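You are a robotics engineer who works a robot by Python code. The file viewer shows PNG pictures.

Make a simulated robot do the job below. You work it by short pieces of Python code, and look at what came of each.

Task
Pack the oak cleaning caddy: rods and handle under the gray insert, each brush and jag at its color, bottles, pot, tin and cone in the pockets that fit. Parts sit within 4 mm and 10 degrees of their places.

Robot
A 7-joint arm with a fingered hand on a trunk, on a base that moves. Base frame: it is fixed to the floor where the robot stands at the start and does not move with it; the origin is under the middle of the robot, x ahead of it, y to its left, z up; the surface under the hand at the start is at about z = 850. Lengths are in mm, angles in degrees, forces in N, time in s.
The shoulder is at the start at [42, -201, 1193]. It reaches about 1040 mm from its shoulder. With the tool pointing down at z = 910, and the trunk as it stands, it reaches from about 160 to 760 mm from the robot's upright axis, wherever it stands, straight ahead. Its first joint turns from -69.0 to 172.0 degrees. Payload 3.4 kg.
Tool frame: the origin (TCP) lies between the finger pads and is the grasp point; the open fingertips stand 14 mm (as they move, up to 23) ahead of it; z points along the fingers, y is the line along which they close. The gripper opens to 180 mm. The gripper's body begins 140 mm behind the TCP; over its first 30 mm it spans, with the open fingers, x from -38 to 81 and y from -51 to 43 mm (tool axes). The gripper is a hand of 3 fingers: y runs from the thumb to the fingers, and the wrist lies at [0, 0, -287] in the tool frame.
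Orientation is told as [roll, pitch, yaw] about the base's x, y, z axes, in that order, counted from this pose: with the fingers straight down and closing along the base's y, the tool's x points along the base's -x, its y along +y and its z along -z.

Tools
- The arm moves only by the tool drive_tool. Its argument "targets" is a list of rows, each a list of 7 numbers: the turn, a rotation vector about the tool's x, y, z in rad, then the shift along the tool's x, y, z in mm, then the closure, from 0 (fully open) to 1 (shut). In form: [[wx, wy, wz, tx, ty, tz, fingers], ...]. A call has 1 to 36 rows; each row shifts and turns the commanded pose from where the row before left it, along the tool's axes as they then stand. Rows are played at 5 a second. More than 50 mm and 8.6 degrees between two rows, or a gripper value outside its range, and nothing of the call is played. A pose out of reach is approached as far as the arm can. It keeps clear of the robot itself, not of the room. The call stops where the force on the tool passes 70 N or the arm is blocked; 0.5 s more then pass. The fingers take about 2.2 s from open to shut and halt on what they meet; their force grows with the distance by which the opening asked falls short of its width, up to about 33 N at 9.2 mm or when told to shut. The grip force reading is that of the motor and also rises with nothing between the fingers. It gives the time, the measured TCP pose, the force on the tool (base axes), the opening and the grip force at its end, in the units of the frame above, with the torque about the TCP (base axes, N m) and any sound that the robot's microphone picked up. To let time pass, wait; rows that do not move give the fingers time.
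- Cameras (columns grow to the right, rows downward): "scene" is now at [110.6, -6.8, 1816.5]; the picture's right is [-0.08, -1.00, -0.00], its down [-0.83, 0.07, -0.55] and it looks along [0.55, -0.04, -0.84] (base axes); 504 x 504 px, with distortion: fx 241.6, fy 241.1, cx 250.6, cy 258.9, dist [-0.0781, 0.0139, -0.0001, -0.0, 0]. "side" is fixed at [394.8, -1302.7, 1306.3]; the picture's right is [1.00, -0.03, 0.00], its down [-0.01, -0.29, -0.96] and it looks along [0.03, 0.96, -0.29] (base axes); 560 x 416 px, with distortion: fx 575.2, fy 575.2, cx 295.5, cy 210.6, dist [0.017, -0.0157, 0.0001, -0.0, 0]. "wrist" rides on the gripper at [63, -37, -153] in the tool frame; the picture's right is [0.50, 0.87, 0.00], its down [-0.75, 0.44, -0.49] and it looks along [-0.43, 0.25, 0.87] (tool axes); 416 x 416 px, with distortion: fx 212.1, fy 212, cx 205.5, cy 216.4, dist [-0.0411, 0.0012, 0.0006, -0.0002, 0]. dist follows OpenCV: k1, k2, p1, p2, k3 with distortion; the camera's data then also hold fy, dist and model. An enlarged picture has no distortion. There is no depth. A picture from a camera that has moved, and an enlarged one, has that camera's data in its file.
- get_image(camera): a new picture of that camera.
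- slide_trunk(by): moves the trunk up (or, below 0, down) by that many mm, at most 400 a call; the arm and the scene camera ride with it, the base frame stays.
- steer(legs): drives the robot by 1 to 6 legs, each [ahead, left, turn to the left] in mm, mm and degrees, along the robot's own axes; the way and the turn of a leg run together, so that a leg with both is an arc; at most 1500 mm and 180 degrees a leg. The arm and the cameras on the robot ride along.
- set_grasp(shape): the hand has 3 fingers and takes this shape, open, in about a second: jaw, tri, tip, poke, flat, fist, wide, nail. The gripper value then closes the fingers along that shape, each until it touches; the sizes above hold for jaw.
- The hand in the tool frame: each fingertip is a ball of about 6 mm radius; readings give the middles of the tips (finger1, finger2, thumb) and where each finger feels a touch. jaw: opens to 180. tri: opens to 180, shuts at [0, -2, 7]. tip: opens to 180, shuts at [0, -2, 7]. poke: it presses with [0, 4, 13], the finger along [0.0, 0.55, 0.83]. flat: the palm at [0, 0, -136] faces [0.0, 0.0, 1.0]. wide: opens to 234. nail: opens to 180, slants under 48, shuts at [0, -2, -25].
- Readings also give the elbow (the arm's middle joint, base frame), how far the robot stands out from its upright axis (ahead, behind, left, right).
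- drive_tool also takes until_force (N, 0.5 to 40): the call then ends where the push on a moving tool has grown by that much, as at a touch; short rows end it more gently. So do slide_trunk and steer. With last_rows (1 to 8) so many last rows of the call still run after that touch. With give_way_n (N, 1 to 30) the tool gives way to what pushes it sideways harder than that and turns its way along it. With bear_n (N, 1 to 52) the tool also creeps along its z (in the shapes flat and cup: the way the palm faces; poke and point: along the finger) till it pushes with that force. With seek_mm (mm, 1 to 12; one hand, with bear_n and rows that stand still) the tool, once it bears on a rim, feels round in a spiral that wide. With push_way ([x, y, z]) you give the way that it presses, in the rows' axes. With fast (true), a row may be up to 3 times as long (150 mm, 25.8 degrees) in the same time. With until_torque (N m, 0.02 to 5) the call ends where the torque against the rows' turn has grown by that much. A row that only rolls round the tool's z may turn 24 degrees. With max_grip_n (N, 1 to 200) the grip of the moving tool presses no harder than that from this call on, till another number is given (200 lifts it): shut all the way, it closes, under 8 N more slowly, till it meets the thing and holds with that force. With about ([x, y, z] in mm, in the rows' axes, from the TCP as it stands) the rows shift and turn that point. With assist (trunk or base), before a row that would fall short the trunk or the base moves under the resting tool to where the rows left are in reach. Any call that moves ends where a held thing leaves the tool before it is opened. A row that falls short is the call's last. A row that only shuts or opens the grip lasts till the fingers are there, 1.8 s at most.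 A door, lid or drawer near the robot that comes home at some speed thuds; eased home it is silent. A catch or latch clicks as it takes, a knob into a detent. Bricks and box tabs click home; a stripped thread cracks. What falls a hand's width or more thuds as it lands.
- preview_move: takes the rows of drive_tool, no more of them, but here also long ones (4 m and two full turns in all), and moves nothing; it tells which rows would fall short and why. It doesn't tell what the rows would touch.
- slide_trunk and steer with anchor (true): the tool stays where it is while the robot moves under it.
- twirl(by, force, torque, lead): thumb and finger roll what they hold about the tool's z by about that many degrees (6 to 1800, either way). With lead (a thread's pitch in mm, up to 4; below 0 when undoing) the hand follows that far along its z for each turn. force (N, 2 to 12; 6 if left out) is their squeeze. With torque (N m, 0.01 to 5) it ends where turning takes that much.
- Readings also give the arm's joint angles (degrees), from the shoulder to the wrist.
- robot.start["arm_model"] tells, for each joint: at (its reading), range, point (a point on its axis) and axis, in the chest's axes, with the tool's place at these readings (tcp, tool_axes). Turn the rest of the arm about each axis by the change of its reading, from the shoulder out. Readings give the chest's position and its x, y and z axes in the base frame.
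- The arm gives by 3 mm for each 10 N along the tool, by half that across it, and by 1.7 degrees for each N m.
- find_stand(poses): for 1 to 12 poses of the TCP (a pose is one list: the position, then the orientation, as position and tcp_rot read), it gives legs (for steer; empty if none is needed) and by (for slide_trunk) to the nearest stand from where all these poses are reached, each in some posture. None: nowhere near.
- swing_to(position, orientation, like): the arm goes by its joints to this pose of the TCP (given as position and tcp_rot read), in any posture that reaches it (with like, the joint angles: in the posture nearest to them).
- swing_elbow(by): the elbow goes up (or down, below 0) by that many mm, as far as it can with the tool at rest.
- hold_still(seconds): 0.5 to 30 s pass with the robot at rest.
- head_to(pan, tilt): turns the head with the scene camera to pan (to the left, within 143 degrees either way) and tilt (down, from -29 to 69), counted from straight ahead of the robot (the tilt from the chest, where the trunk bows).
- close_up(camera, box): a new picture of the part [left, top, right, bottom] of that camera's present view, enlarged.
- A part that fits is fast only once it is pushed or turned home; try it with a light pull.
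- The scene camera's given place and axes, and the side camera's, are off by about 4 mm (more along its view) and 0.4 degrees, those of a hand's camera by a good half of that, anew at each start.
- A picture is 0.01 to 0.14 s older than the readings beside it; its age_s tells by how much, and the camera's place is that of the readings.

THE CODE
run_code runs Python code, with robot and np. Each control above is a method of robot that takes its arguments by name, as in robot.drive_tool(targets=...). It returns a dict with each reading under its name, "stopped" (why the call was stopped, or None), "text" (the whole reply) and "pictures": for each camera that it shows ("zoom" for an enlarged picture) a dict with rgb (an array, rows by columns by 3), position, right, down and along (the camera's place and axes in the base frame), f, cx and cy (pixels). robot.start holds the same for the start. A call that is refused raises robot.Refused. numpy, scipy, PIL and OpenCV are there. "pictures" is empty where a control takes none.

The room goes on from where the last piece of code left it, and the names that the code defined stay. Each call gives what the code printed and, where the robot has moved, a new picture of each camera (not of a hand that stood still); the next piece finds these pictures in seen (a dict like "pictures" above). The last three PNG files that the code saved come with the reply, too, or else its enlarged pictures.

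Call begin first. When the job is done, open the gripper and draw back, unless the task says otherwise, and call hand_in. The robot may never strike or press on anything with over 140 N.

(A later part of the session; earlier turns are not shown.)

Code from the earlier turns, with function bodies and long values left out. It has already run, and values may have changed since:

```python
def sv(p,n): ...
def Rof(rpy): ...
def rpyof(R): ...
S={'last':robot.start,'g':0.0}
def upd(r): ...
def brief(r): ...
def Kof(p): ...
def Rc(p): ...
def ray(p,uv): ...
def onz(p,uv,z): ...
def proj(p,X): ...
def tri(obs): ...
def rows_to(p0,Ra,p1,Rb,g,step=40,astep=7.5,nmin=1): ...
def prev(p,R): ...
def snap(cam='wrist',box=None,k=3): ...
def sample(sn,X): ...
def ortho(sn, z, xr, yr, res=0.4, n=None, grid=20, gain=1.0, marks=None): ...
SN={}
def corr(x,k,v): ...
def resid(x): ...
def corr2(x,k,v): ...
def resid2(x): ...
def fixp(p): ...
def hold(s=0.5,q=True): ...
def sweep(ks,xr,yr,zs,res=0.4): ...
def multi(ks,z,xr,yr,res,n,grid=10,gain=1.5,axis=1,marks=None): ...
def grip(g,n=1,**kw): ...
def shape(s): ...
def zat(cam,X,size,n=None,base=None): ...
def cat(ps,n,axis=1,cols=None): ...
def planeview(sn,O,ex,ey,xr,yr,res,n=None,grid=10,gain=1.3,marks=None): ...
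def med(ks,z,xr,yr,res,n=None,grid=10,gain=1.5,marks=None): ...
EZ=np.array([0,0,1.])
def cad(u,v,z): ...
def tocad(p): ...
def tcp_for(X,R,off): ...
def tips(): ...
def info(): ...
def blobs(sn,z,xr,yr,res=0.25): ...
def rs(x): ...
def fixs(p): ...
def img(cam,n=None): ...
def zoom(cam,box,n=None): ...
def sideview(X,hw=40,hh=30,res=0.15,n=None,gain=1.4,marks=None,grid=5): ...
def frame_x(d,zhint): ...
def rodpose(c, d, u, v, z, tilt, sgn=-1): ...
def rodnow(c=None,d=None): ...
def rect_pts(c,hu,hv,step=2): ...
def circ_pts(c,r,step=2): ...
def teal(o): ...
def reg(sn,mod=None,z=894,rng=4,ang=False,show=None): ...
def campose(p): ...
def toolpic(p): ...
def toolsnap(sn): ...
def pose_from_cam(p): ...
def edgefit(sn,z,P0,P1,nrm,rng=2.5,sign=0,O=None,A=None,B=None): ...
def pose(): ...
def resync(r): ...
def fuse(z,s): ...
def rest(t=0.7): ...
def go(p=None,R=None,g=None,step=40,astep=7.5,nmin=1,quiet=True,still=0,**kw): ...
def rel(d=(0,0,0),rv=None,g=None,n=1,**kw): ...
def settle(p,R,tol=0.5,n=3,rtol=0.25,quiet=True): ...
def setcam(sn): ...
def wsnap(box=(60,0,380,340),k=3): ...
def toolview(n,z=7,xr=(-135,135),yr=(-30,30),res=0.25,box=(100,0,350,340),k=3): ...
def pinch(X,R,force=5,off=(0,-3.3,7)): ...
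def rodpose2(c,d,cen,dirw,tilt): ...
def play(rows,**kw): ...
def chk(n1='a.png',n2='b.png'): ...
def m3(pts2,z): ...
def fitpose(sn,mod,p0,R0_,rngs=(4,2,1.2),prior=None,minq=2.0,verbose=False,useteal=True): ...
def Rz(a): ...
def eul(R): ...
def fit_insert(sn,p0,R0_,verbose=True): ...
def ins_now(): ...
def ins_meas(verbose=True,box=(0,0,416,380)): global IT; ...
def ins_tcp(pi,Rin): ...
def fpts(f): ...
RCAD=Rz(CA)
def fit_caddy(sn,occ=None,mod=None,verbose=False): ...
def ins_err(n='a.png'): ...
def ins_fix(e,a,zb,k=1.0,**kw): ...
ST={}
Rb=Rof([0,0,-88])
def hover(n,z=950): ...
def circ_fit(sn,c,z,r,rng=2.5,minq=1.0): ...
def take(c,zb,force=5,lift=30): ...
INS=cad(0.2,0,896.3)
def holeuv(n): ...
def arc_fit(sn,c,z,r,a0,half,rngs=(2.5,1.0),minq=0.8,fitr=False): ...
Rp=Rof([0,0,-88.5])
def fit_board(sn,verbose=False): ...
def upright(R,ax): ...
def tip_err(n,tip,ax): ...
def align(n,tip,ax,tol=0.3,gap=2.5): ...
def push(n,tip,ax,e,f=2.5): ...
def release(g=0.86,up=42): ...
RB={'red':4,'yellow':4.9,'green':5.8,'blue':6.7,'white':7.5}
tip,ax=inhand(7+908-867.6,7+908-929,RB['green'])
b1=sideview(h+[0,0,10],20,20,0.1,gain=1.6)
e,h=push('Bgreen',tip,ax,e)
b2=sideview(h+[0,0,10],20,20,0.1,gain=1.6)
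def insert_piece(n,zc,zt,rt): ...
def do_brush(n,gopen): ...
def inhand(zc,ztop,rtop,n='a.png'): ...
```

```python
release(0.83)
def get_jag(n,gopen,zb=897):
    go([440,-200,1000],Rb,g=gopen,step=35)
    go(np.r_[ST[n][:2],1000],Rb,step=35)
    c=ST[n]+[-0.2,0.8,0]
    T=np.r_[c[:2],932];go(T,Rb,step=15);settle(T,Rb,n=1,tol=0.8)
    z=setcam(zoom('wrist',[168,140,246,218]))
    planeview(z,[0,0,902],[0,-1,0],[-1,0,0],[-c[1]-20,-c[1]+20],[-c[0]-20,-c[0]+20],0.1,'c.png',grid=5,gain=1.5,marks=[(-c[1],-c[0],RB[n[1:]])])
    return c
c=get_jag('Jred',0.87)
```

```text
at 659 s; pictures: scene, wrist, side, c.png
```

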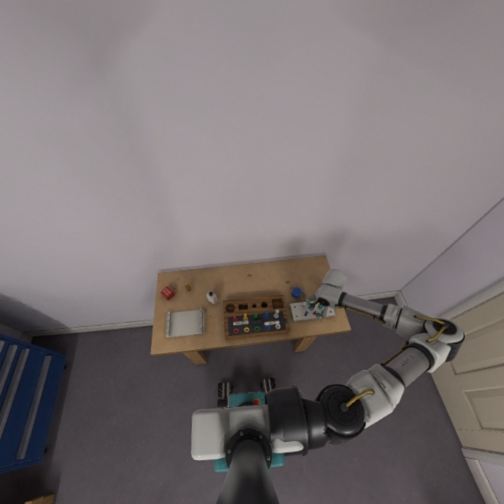

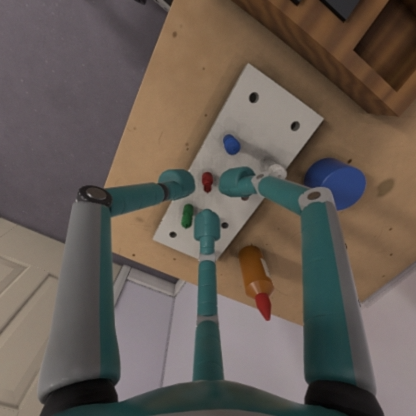

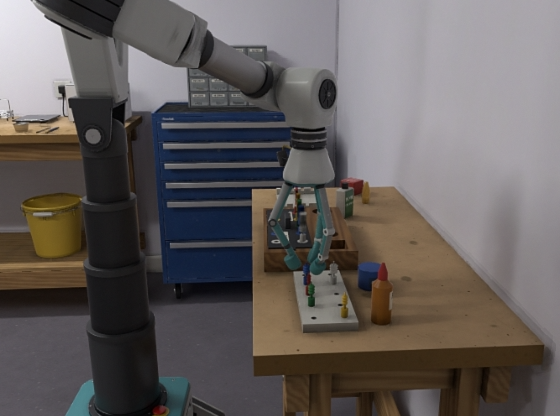

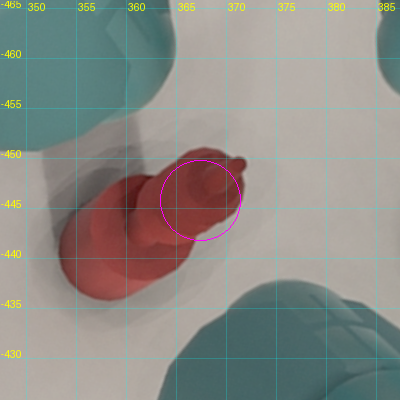

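```python
def jag_xy(n,c):
    z=setcam(zoom('wrist',[168,140,246,218]))
    c2,q,k=arc_fit(z,c,902,RB[n[1:]]-0.1,-60,100,rngs=(2.2,1.2,0.8),minq=0.5)
    print(n,'rib',c2,round(q,2),k,'vs guess',c2[:2]-c[:2])
    planeview(z,[0,0,902],[0,-1,0],[-1,0,0],[-c[1]-14,-c[1]+14],[-c[0]-14,-c[0]+14],0.1,'d.png',grid=5,gain=1.5,marks=[(-c2[1],-c2[0],RB[n[1:]])])
    return c2 if (k>15 and q<0.25 and np.linalg.norm(c2[:2]-c[:2])<2.2) else c
c=jag_xy('Jred',c)
take(c,897,lift=85)
u,v=holeuv('Jred')
go([385,-230,992],Rp,step=25);go(cad(u,v-25,992),Rp,step=25);go(cad(u,v-25,965),Rp,step=8,until_force=3);rest();info()
tip,ax=inhand(7+897-867.6,7+897-902,RB['red']-0.1)
p,R=pose();sideview(p+[0,0,-35],25,25,0.1,'b.png',gain=1.6,marks=[p+R@tip,p+R@(tip-ax*12)]);
```

```text
Jred rib [ 447.2 -367.8  902. ] 0.02 36 vs guess [ 1.4 -0.5]
 pos [446.6, -367.5, 903.4] [-0.1, 0.2, -87.6] F [-0.04, -0.28, 0.06] Tq [0.02, -0.04, 0.0] gap 4.6 gf 5.3 tips [[8.0, 3.6, 7.5], [-8.2, 4.8, 7.6], [-0.5, -7.0, 7.0]] touch [[3.5, 2.7, 6.7], [-4.5, 4.1, 7.4], [0.0, -1.6, 6.6]]
 pos [446.8, -368.2, 989.1] [-0.1, 0.2, -87.7] F [0.0, -0.13, 0.0] Tq [0.04, 0.01, -0.04] gap 4.2 gf 5.0 tips [[8.4, 4.8, 6.7], [-7.3, 5.6, 7.0], [0.6, -7.6, 7.2]] touch [[4.3, 3.7, 6.8], [-2.5, 4.4, 6.6], [0.4, -1.8, 6.9]]
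 pos [386.5, 2.5, 966.0] [0.0, 0.2, -88.7] F [0.02, -0.21, 0.07] Tq [0.0, 0.03, -0.02] gap 4.5 gf 4.9 tips [[8.4, 4.8, 6.7], [-7.3, 5.6, 7.0], [0.6, -7.6, 7.2]] touch [[3.6, 4.2, 7.5], [-3.0, 4.2, 7.6], [-0.7, -1.7, 6.7]]
collar [ 0.07  1.25 36.4 ] 0.02 30 top [0.5 1.7 2. ] 0.02 35 tip [-0.08  1.09 48.4 ] tilt [-0.72 -0.75]
at 676 s; pictures: scene, wrist, side, d.png, a.png, b.png
```

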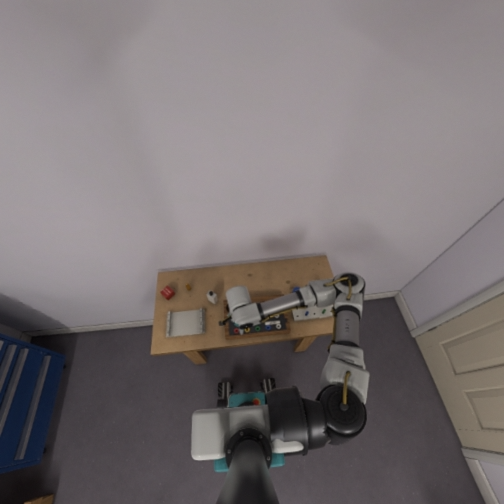

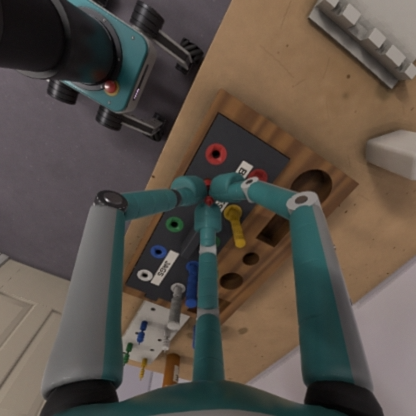

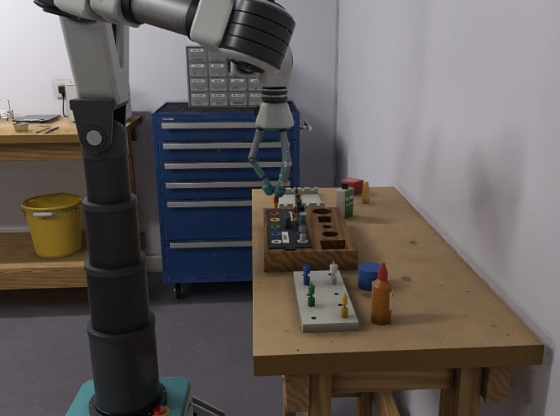

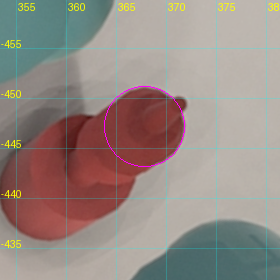

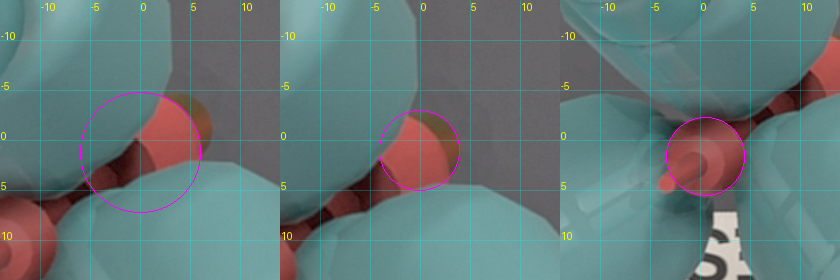

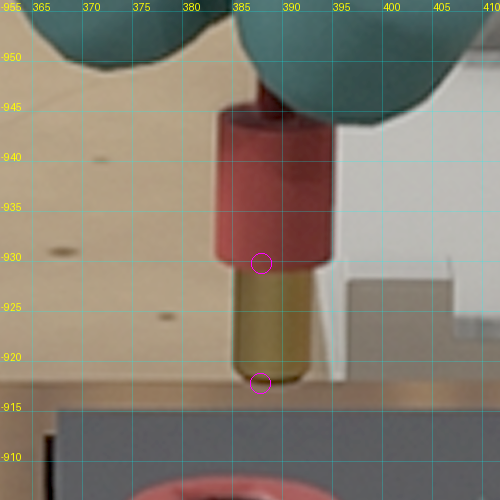

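```python
print(insert_piece('Jred',7+897-867.8,7+897-902.2,RB['red']-0.1))
```

```text
collar [ 0.12  1.19 36.2 ] 0.01 28 top [0.58 1.64 1.8 ] 0.02 35 tip [-0.04  1.03 48.2 ] tilt [-0.77 -0.76]
collar [ 1.95  1.47 36.2 ] 0.18 33 top [0.23 1.76 1.8 ] 0.01 34 tip [ 2.55  1.37 48.18] tilt [ 2.86 -0.47]
 tip err [-0.96 -0.59  2.4 ] tilt [-0.33 -0.09] board [ -0.04  -0.67 896.7 ] n 394 0.112
 tip err [0.01 0.23 2.44] tilt [-0.2  -0.08] board [ -0.54  -0.66 896.58] n 396 0.11
 tip err [ 0.05 -0.7   2.63] tilt [-0.27 -0.12] board [ -0.34  -0.22 896.55] n 392 0.1
 tip err [-0.34  0.14  2.8 ] tilt [-0.28 -0.06] board [ -0.1   -0.68 896.08] n 399 0.105
 tip err [-0.23  0.16  1.8 ] tilt [-0.24 -0.1 ] board [ -0.19  -0.34 896.43] n 400 0.11
t 686.0 pos [384.0, 26.2, 934.4] rot [0.4, 0.7, -88.7] F [-0.8, -0.6, 1.6] gap 4.8 gf 5.5 stop stopped in row 12: the force on the tool changed by as much as was asked; the commanded pose now lies on the row's line, as far along as the tool got
 pos [384.0, 26.2, 934.4] [0.4, 0.7, -88.8] F [-0.08, -0.02, 0.94] Tq [-0.01, -0.04, -0.01] gap 4.8 gf 4.7 tips [[7.4, 5.1, 6.2], [-7.4, 4.4, 6.4], [0.6, -7.6, 7.2]] touch [[2.5, 3.9, 6.8], [-3.5, 4.2, 6.2], [0.1, -2.3, 7.0]]
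 tip err [  0.79   1.08 -10.88] tilt [-0.2  -0.09] board [ -0.11  -0.59 896.51] n 394 0.118
True
at 687 s; pictures: scene, wrist, side, a.png, c.png, b.png
```

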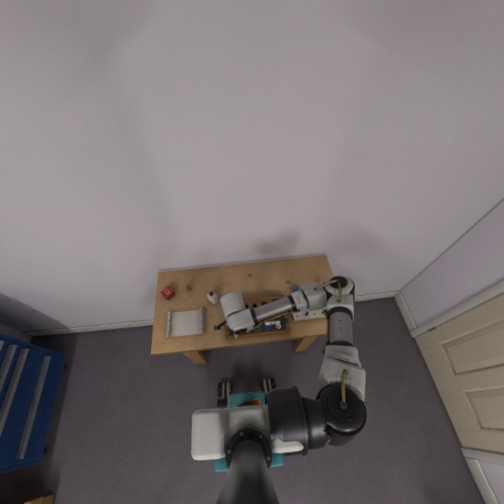

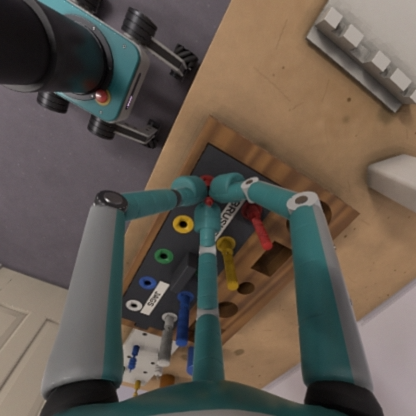

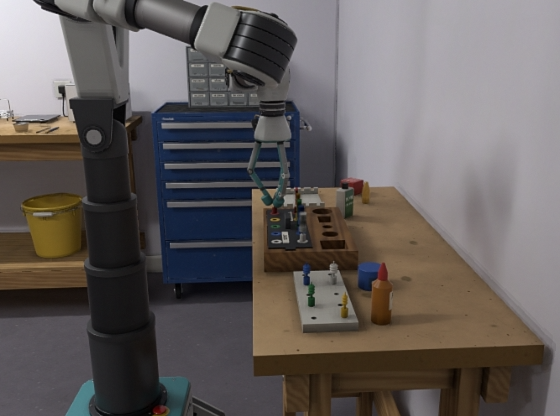

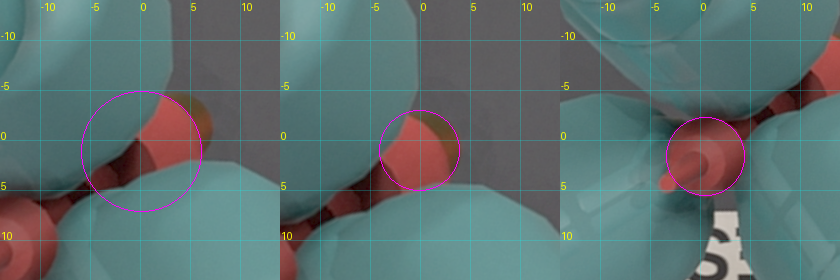

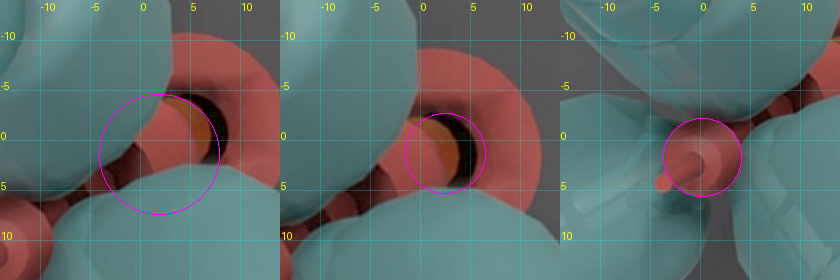

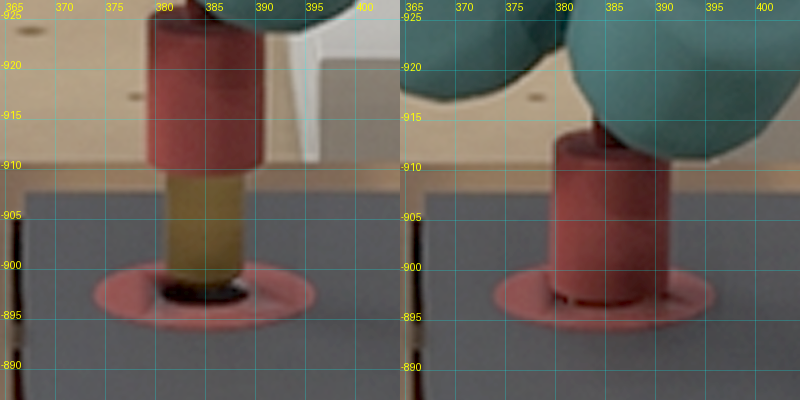

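```python
def recheck(tip,ax,zc):
    z=toolpic(zoom('wrist',[168,150,246,228]));c0=tip-ax*12
    c,q,k=arc_fit(z,c0,zc,6,-31,62,rngs=(1.0,0.6))
    d=c-c0;d[2]=0
    print('  recheck',np.round(d,2).tolist(),round(q,2),k)
    return tip+d*1.25 if (q<0.09 and k>15) else tip
def insert_piece(n,zc,zt,rt):
    tip,ax=inhand(zc,zt,rt)
    assert np.linalg.norm(tip[:2])<5
    u,v=holeuv(n);h=INS+RCAD@[u,v,0]+[-0.3,-0.7,0]
    R=upright(pose()[1],ax);go(h+EZ*12-R@tip,R,step=15,until_force=3);go(h+EZ*3.5-R@tip,R,step=4,until_force=2.5);rest()
    for att,off in enumerate([(0,-0.15),(0,-0.7),(0.6,0.3),(-0.6,0.3)]):
        tip=recheck(tip,ax,zc)
        for i in range(5):
            e,h=tip_err(n,tip,ax);d=e[:2]-off
            if np.abs(d).max()<0.45 or i==4: break
            rel([-d[0]*0.7,-d[1]*0.7,max(2.2-e[2],-0.8) if e[2]>2.2 else 0]);rest()
        b1=sideview(h+[0,0,10],20,20,0.1,gain=1.6)
        e,h=push(n,tip,ax,e)
        b2=sideview(h+[0,0,10],20,20,0.1,gain=1.6);cat([b1,b2],'b.png')
        if e[2]<-9.5: return True
        print('  on the rim, retry');rel(EZ*(2.5-e[2]),n=2);rest()
    return False
def do_jag(n,gopen):
    c=get_jag(n,gopen);c=jag_xy(n,c);take(c,897,lift=85)
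    u,v=holeuv(n)
    go([385,-230,992],Rp,step=25);go(cad(u,v-24,992),Rp,step=25);go(cad(u,v-24,965),Rp,step=8,until_force=3);rest()
    return insert_piece(n,7+897-867.8,7+897-902.2,RB[n[1:]]-0.1)
release(0.88,58)
print(do_jag('Jyellow',0.865))
```

```text
Jyellow rib [ 499.6 -453.6  902. ] 0.01 40 vs guess [-1.1 -0.2]
 pos [500.2, -453.1, 903.0] [-0.1, 0.0, -88.2] F [-0.08, 0.19, 0.08] Tq [0.01, 0.01, 0.0] gap 7.4 gf 4.5 tips [[7.2, 4.3, 6.4], [-7.9, 4.0, 6.9], [0.2, -8.0, 7.7]] touch [[3.9, 3.6, 6.9], [-3.4, 3.2, 7.5], [-0.1, -3.7, 7.2]]
 pos [499.2, -453.4, 989.9] [-0.1, 0.0, -88.2] F [-0.34, -0.08, -0.26] Tq [-0.01, 0.0, -0.02] gap 7.1 gf 4.5 tips [[7.2, 4.3, 6.4], [-7.6, 5.0, 7.2], [0.2, -8.0, 7.7]] touch [[4.5, 3.1, 7.4], [-3.3, 3.9, 7.0], [-1.5, -3.9, 7.2]]
collar [ 0.69  1.06 36.2 ] 0.03 36 top [0.39 0.83 1.8 ] 0.04 35 tip [ 0.8   1.14 48.2 ] tilt [0.5  0.38]
  recheck [-0.11, 0.33, 0.0] 0.08 17
 tip err [1.11 1.66 2.21] tilt [ 0.24 -0.13] board [ -0.53  -1.17 897.  ] n 419 0.077
 tip err [ 0.1  -0.07  2.25] tilt [ 0.18 -0.11] board [ -0.83  -0.96 896.59] n 421 0.077
t 723.6 pos [383.3, -23.9, 944.3] rot [-0.2, -0.5, -88.3] F [-0.4, -0.3, 0.9] gap 7.1 gf 4.5 stop stopped in row 4: the force on the tool changed by as much as was asked; the commanded pose now lies on the row's line, as far along as the tool got
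 pos [383.3, -24.0, 944.3] [-0.2, -0.5, -88.3] F [0.28, 0.21, 1.01] Tq [0.0, 0.0, 0.03] gap 7.1 gf 4.7 tips [[8.1, 5.4, 7.3], [-7.9, 5.2, 7.1], [0.1, -8.5, 6.2]] touch [[4.4, 3.2, 6.1], [-3.1, 2.7, 7.2], [-1.3, -3.2, 7.1]]
 tip err [-0.38  0.38  0.82] tilt [ 0.24 -0.23] board [ -0.45  -1.08 895.79] n 420 0.093
  on the rim, retry
  recheck [-0.02, -0.81, 0.0] 0.09 31
 tip err [-1.16  0.31  2.71] tilt [ 0.17 -0.14] board [ -0.81  -0.87 896.03] n 420 0.08
 tip err [-1.21  0.34  2.66] tilt [ 0.16 -0.14] board [ -0.32  -1.41 895.74] n 414 0.081
 tip err [-0.1  -0.78  1.89] tilt [ 0.23 -0.03] board [ -0.37  -0.86 896.02] n 417 0.079
t 731.1 pos [385.0, -25.2, 934.5] rot [-0.2, -0.5, -88.3] F [0.0, 0.4, 0.8] gap 7.1 gf 4.9 stop stopped in row 12: the force on the tool changed by as much as was asked; the commanded pose now lies on the row's line, as far along as the tool got
 pos [386.5, -27.0, 934.5] [-0.2, -0.4, -88.3] F [0.04, 0.03, 0.41] Tq [0.0, 0.0, 0.0] gap 7.1 gf 5.2 tips [[8.1, 5.4, 7.3], [-8.1, 3.7, 7.1], [-0.3, -9.1, 7.0]] touch [[4.8, 2.4, 6.7], [-3.6, 2.8, 7.1], [-0.9, -4.2, 6.7]]
 tip err [  0.32  -1.56 -10.08] tilt [ 0.16 -0.05] board [  0.03  -1.03 896.32] n 420 0.105
True
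at 732 s; pictures: scene, wrist, side, d.png, a.png, b.png
```

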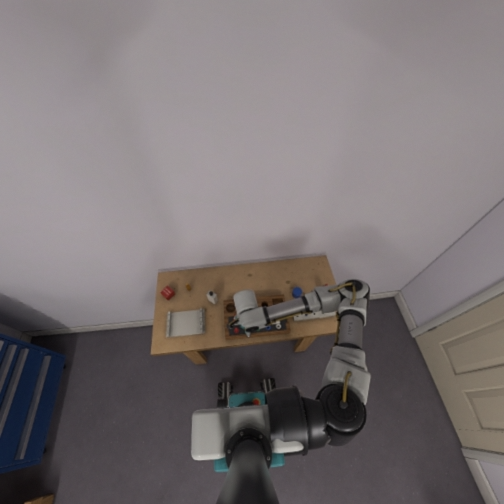

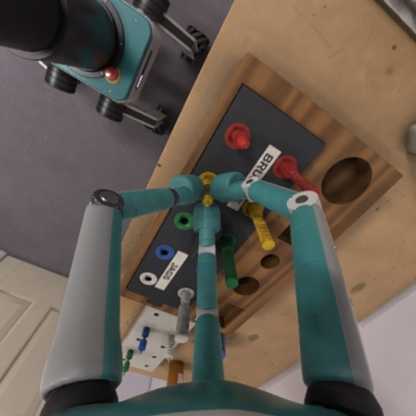

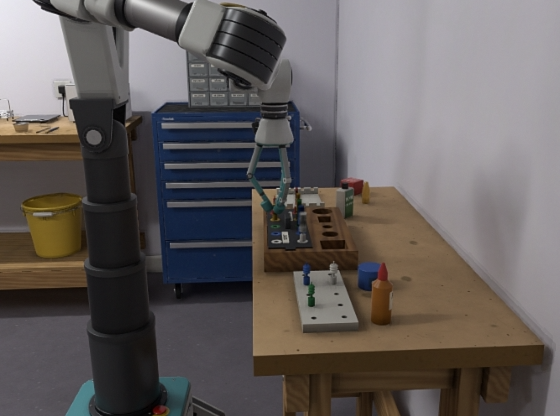

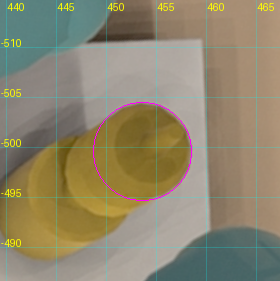

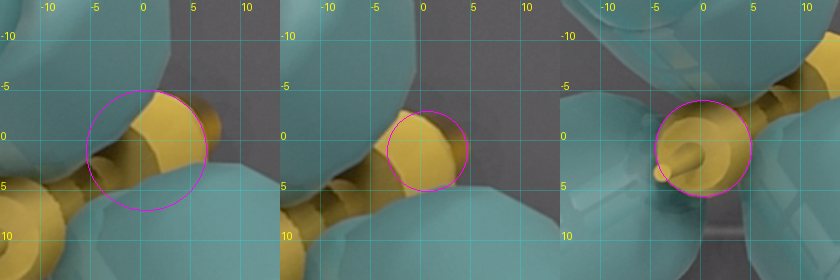

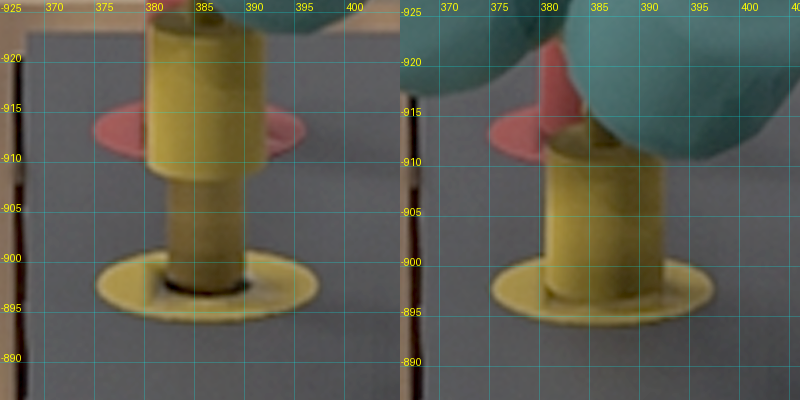

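```python
release(0.87,58)
print(do_jag('Jgreen',0.855))
```

```text
Jgreen rib [ 448.6 -412.3  902. ] 0.02 40 vs guess [ 0.8 -0.8]
 pos [448.2, -413.9, 904.4] [-0.2, 0.0, -87.6] F [0.07, 0.1, -0.04] Tq [0.01, 0.0, 0.03] gap 8.5 gf 5.2 tips [[9.1, 4.7, 6.6], [-9.0, 4.0, 7.1], [-0.3, -9.7, 6.4]] touch [[4.8, 3.1, 6.8], [-5.6, 3.8, 7.4], [-1.3, -4.0, 7.5]]
 pos [447.7, -411.2, 988.3] [-0.2, 0.0, -87.6] F [-0.1, 0.09, -0.03] Tq [0.05, 0.03, 0.03] gap 8.8 gf 4.6 tips [[7.6, 4.7, 6.8], [-10.9, 4.6, 7.5], [-0.3, -9.7, 6.4]] touch [[4.2, 2.5, 7.3], [-5.1, 3.8, 6.9], [-1.1, -5.2, 6.7]]
collar [ 0.52  0.08 36.2 ] 0.03 37 top [0.7 0.3 1.8] 0.08 37 tip [ 0.45  0.01 48.2 ] tilt [-0.3  -0.36]
  recheck [-0.49, 0.32, 0.0] 0.11 31
 tip err [0.32 0.16 3.2 ] tilt [-0.05  0.28] board [ -0.89  -0.82 896.37] n 462 0.096
t 767.7 pos [387.2, -74.4, 934.3] rot [0.3, 0.8, -89.2] F [-0.1, 0.2, 0.9] gap 9.5 gf 5.3 stop stopped in row 12: the force on the tool changed by as much as was asked; the commanded pose now lies on the row's line, as far along as the tool got
 pos [387.2, -74.4, 934.3] [0.3, 0.8, -89.2] F [-0.2, -0.17, 0.87] Tq [0.01, 0.03, 0.02] gap 9.0 gf 5.4 tips [[8.5, 7.1, 6.4], [-8.7, 5.1, 6.1], [0.0, -9.3, 6.7]] touch [[4.1, 3.2, 6.0], [-5.2, 3.4, 6.7], [-1.2, -4.7, 6.7]]
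 tip err [ 0.64  1.07 -9.63] tilt [-0.05  0.21] board [ -0.41  -1.16 895.95] n 466 0.114
True
at 768 s; pictures: scene, wrist, side, d.png, a.png, b.png
```

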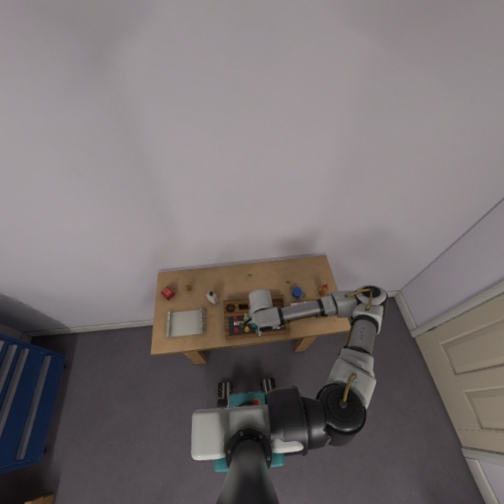

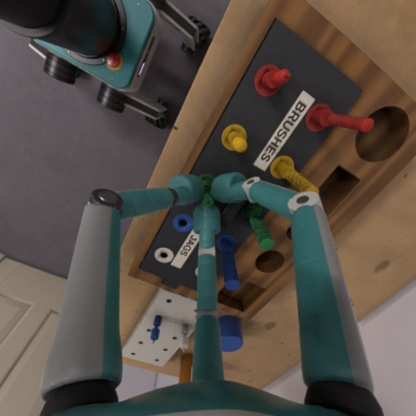

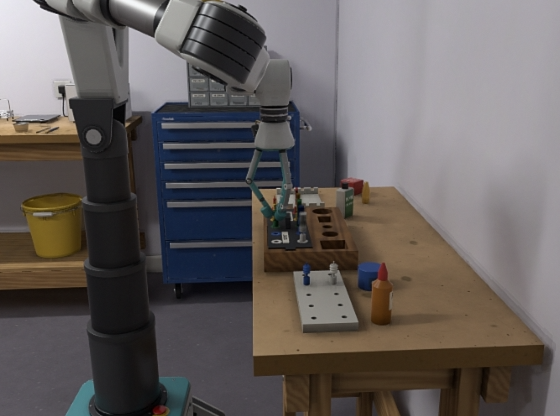

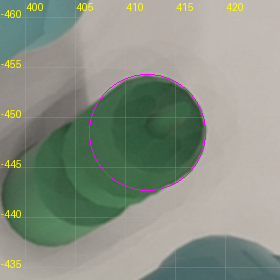

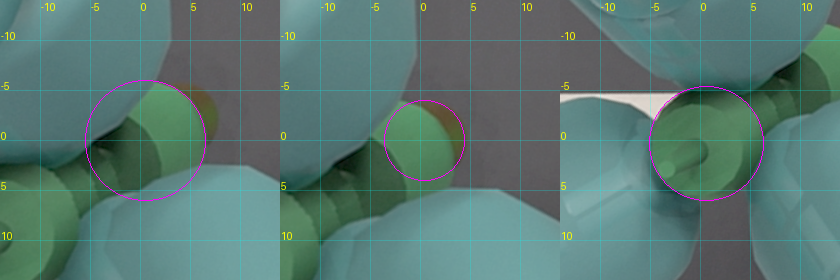

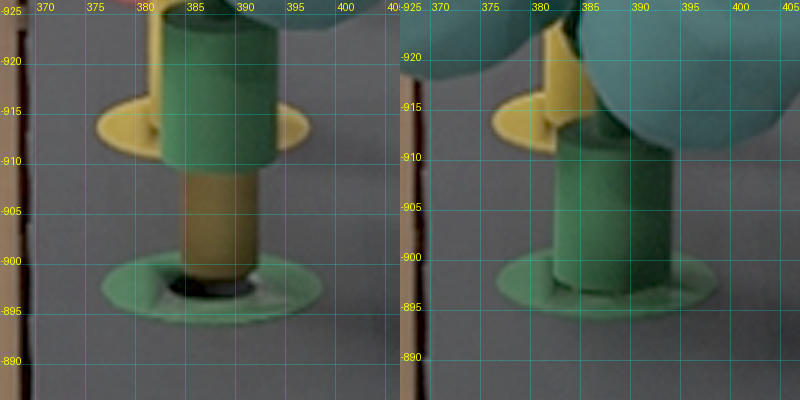

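```python
release(0.86,58)
print(do_jag('Jblue',0.845))
```

```text
Jblue rib [ 443.8 -323.1  902. ] 0.03 40 vs guess [-0.1  0.1]
 pos [444.4, -322.9, 903.1] [0.1, 0.0, -87.9] F [0.48, -0.03, -0.19] Tq [-0.02, -0.03, -0.03] gap 11.9 gf 5.0 tips [[8.0, 5.0, 7.2], [-10.3, 5.8, 7.3], [0.2, -11.4, 5.9]] touch [[3.6, 3.4, 6.8], [-7.1, 2.7, 7.5], [-1.5, -7.4, 6.6]]
 pos [446.7, -322.5, 989.0] [0.1, 0.0, -87.9] F [-0.01, 0.02, -0.33] Tq [0.02, 0.01, 0.03] gap 10.3 gf 5.3 tips [[8.0, 5.0, 7.2], [-9.4, 6.5, 7.0], [-0.4, -12.2, 7.4]] touch [[3.9, 3.3, 7.9], [-7.0, 2.8, 7.5], [-0.8, -6.9, 6.9]]
collar [-1.21 -0.94 36.2 ] 0.03 38 top [-1.11 -0.85  1.8 ] 0.04 39 tip [-1.25 -0.97 48.2 ] tilt [-0.17 -0.15]
  recheck [-0.01, 0.53, 0.0] 0.09 31
 tip err [ 0.37 -0.21  4.35] tilt [-0.05 -0.09] board [ -0.17  -0.76 896.4 ] n 468 0.098
t 798.7 pos [388.6, -123.1, 932.7] rot [0.1, 0.1, -88.4] F [-0.5, 0.1, 1.3] gap 12.1 gf 5.2 stop stopped in row 12: the force on the tool changed by as much as was asked; the commanded pose now lies on the row's line, as far along as the tool got
 pos [388.6, -123.1, 932.7] [0.1, 0.1, -88.4] F [0.23, 0.22, 1.25] Tq [0.01, 0.0, 0.0] gap 12.0 gf 5.0 tips [[9.3, 5.2, 7.0], [-9.3, 6.1, 7.1], [-0.4, -11.2, 6.5]] touch [[4.7, 3.4, 7.4], [-6.8, 2.7, 7.7], [-1.7, -7.2, 6.3]]
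 tip err [  0.42  -0.4  -10.93] tilt [-0.09 -0.14] board [ -0.42  -0.81 895.71] n 450 0.102
True
at 799 s; pictures: scene, wrist, side, d.png, a.png, b.png
```

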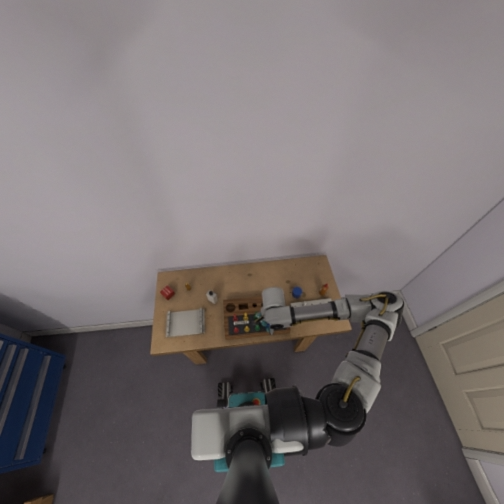

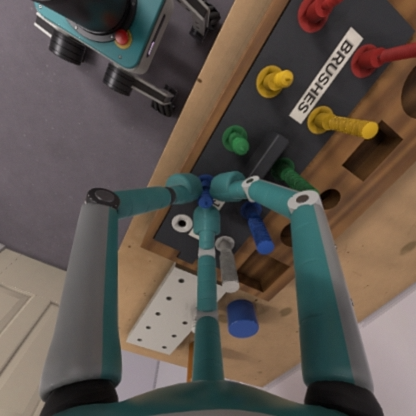

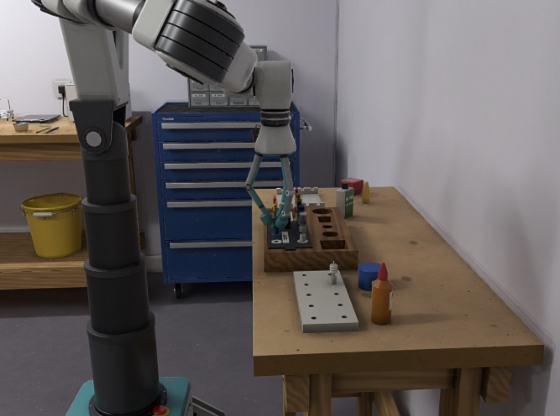

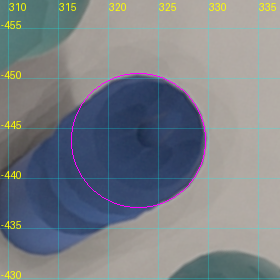

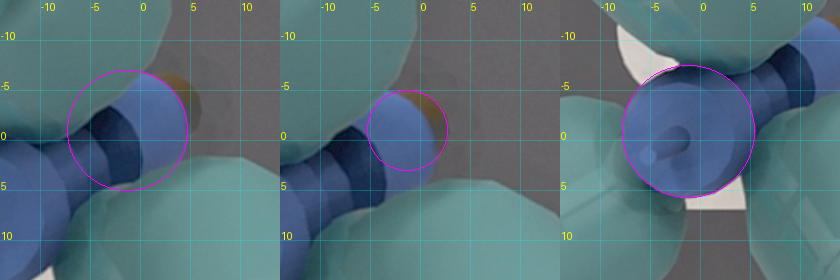

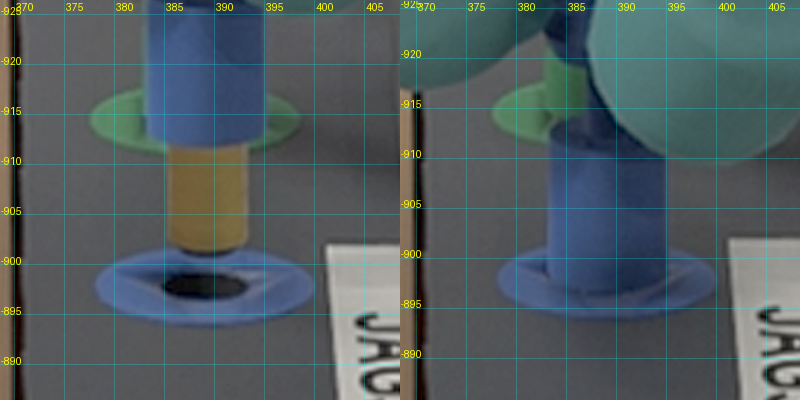

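```python
release(0.85,58)
print(do_jag('Jwhite',0.835))
```

```text
Jwhite rib [ 494.9 -321.2  902. ] 0.09 36 vs guess [ 0.1 -0.3]
 pos [493.3, -321.1, 903.9] [0.2, -0.2, -88.4] F [0.2, 0.29, -0.35] Tq [0.01, -0.02, 0.02] gap 10.1 gf 5.3 tips [[9.0, 5.2, 6.6], [-12.5, 7.1, 6.6], [-0.1, -10.2, 7.7]] touch [[4.6, 4.1, 8.2], [-8.8, 4.3, 6.8], [-1.2, -7.5, 6.5]]
 pos [495.6, -322.8, 990.7] [0.2, -0.2, -88.4] F [-0.07, 0.18, 0.09] Tq [-0.03, 0.03, 0.0] gap 11.3 gf 4.6 tips [[9.2, 4.9, 6.4], [-12.5, 7.1, 6.6], [-0.1, -10.2, 7.7]] touch [[4.7, 3.8, 7.4], [-7.8, 4.3, 7.1], [-1.7, -6.5, 6.8]]
collar [-1.5  0.1 36.2] 0.03 38 top [-1.24  0.17  1.8 ] 0.03 39 tip [-1.59  0.07 48.2 ] tilt [-0.44 -0.11]
  recheck [0.52, 0.39, 0.0] 0.07 35
 tip err [0.47 2.54 1.67] tilt [-0.11 -0.17] board [ -0.6   -0.98 896.78] n 361 0.078
 tip err [0.35 0.41 1.65] tilt [-0.18 -0.13] board [ -0.87  -0.91 896.9 ] n 354 0.085
 tip err [-0.56  0.49  1.4 ] tilt [-0.2  -0.17] board [ -0.24  -1.37 897.24] n 356 0.081
 tip err [-0.47 -0.57  2.38] tilt [-0.17 -0.23] board [ -0.26  -1.08 896.2 ] n 347 0.083
 tip err [ 0.87 -0.71  2.17] tilt [-0.14 -0.16] board [ -1.13  -0.77 896.35] n 343 0.081
t 837.8 pos [390.2, -173.8, 935.9] rot [0.0, 0.3, -88.2] F [0.0, -0.2, 0.2] gap 11.4 gf 4.6 stop stopped in row 12: the force on the tool changed by as much as was asked; the commanded pose now lies on the row's line, as far along as the tool got
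 pos [390.3, -173.7, 935.9] [0.0, 0.3, -88.2] F [0.03, -0.06, 1.2] Tq [0.02, 0.0, 0.04] gap 11.2 gf 4.9 tips [[9.1, 6.0, 7.0], [-11.2, 7.1, 6.6], [-0.1, -10.2, 7.7]] touch [[4.4, 5.6, 7.6], [-9.4, 4.7, 6.4], [-0.3, -6.8, 6.8]]
 tip err [ 0.96 -0.55 -9.92] tilt [-0.18 -0.25] board [  0.03  -0.9  896.92] n 337 0.092
True
at 838 s; pictures: scene, wrist, side, d.png, a.png, b.png
```

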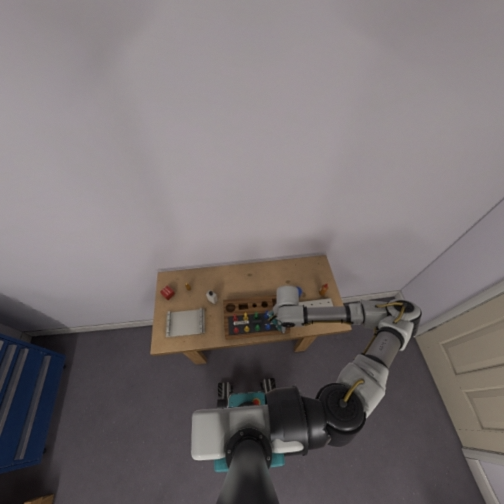

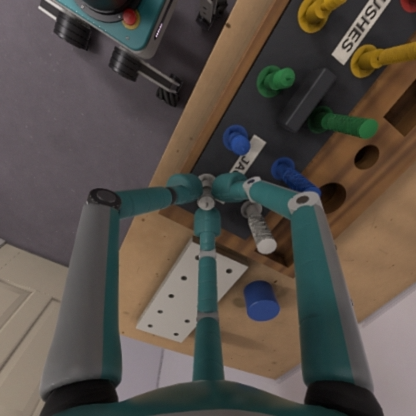

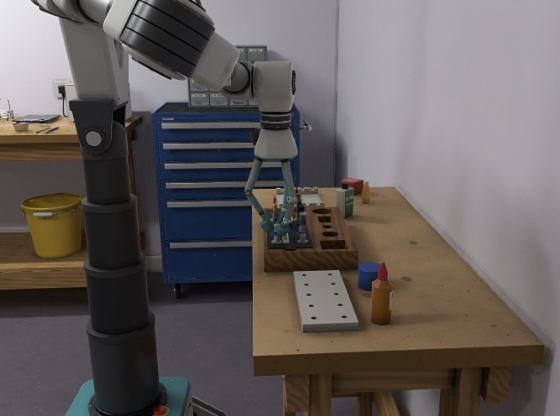

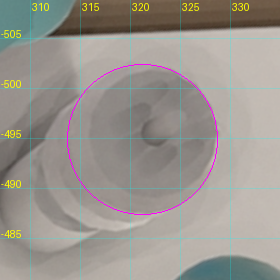

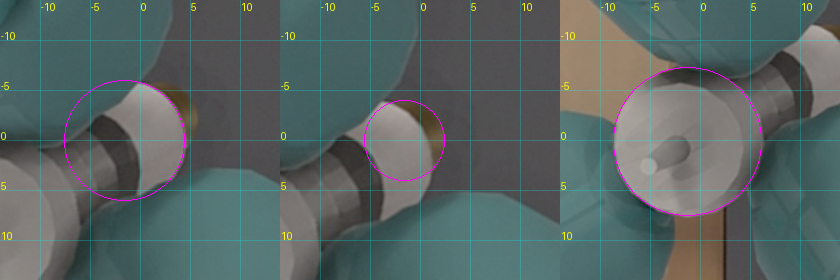

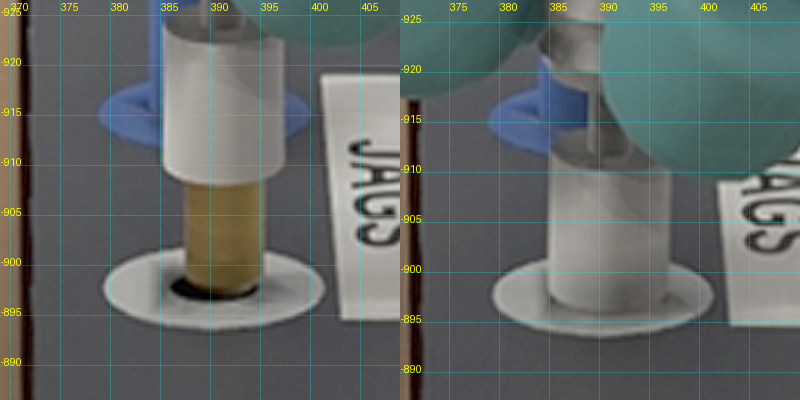

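```python
release(0.84,62)
go([470,-100,1030],Rp,g=0.4);rest();SN['all1']=wsnap([40,0,380,340])
ortho(SN['all1'],897,[340,570],[-250,110],0.35,'c.png',grid=0,gain=1.4)
go([590,-400,1030],Rp);rest();SN['o1']=wsnap([40,0,380,340])
go([520,-330,1030],[0,0,91.5]);rest();SN['o2']=wsnap([40,0,380,340])
multi(['o1','o2'],885,[510,620],[-480,-250],0.25,'a.png',gain=1.3,axis=0)
cat([sideview(np.array([556,-432,903]),35,62,0.16,gain=1.5),sideview(np.array([563,-295,875]),35,62,0.16,gain=1.5)],'b.png')
```

```text
Traceback (most recent call last):
  File "code94", line 6, in <module>
    go([520,-330,1030],[0,0,91.5]);rest();SN['o2']=wsnap([40,0,380,340])
    ~~^^^^^^^^^^^^^^^^^^^^^^^^^^^^
  File "code47", line 36, in go
    r=play(rows[:36],**kw); rows=rows[36:]
  File "code52", line 7, in play
    if not t.startswith('every row'): raise RuntimeError(t)
                                      ^^^^^^^^^^^^^^^^^^^^^
RuntimeError: would fall short: row 19, 20, 21, 22, 23, 24 (row 19: joint 6, 7 at its end (1 is at the shoulder); short by 3.0 mm and 3.0 degrees; another posture of the arm reaches the last pose; with assist the robot looks for a place from which the rows are in reach)
fingertips at the last pose, as now bent (base frame): [[494.0, -384.0, 1023.0], [491.0, -281.0, 1024.0], [583.0, -330.0, 1024.0]]
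at 851 s; pictures: scene, wrist, side, c.png
```

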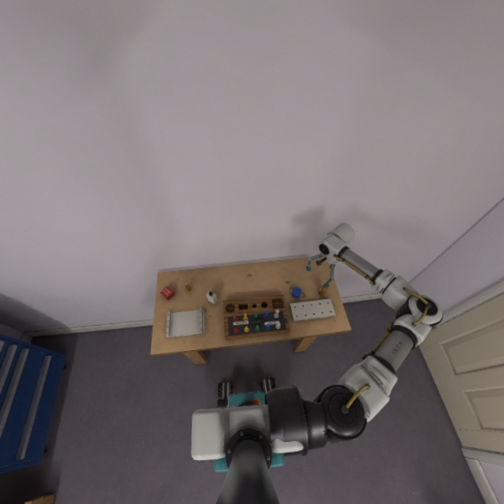

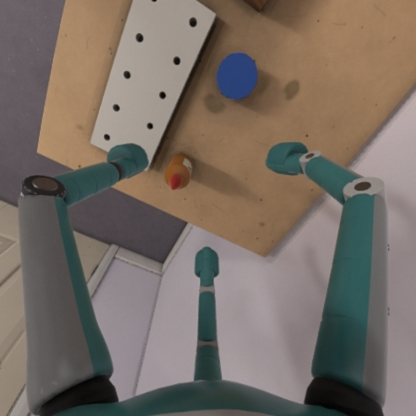

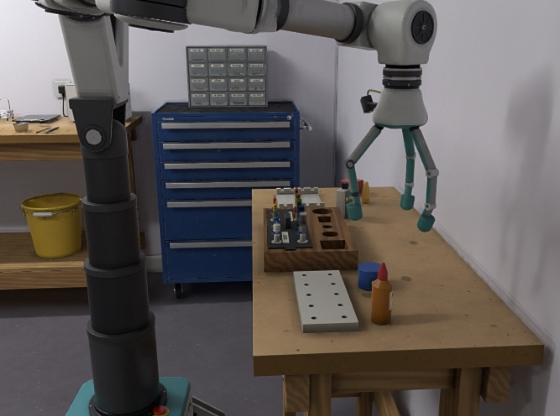

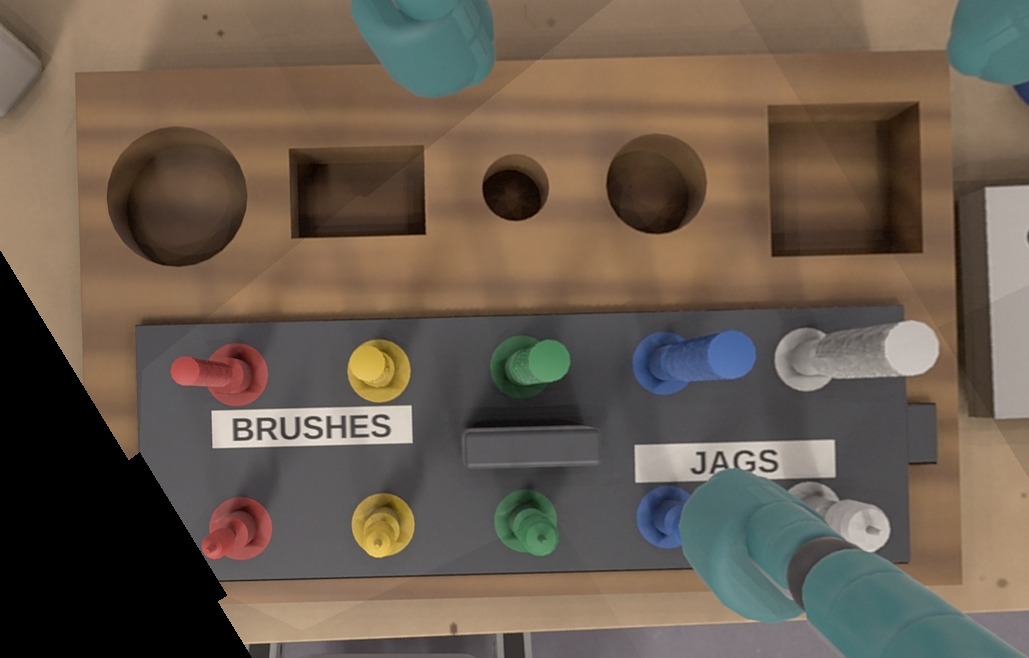

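```python
go([560,-500,1030],Rp);rest();SN['o2']=wsnap([40,0,380,340])
multi(['o1','o2'],885,[510,620],[-480,-250],0.25,'a.png',gain=1.3,axis=0)
cat([sideview(np.array([556,-432,903]),35,62,0.16,gain=1.5),sideview(np.array([563,-295,875]),35,62,0.16,gain=1.5)],'b.png')
```

```text
at 852 s; pictures: scene, wrist, side, a.png, b.png
```

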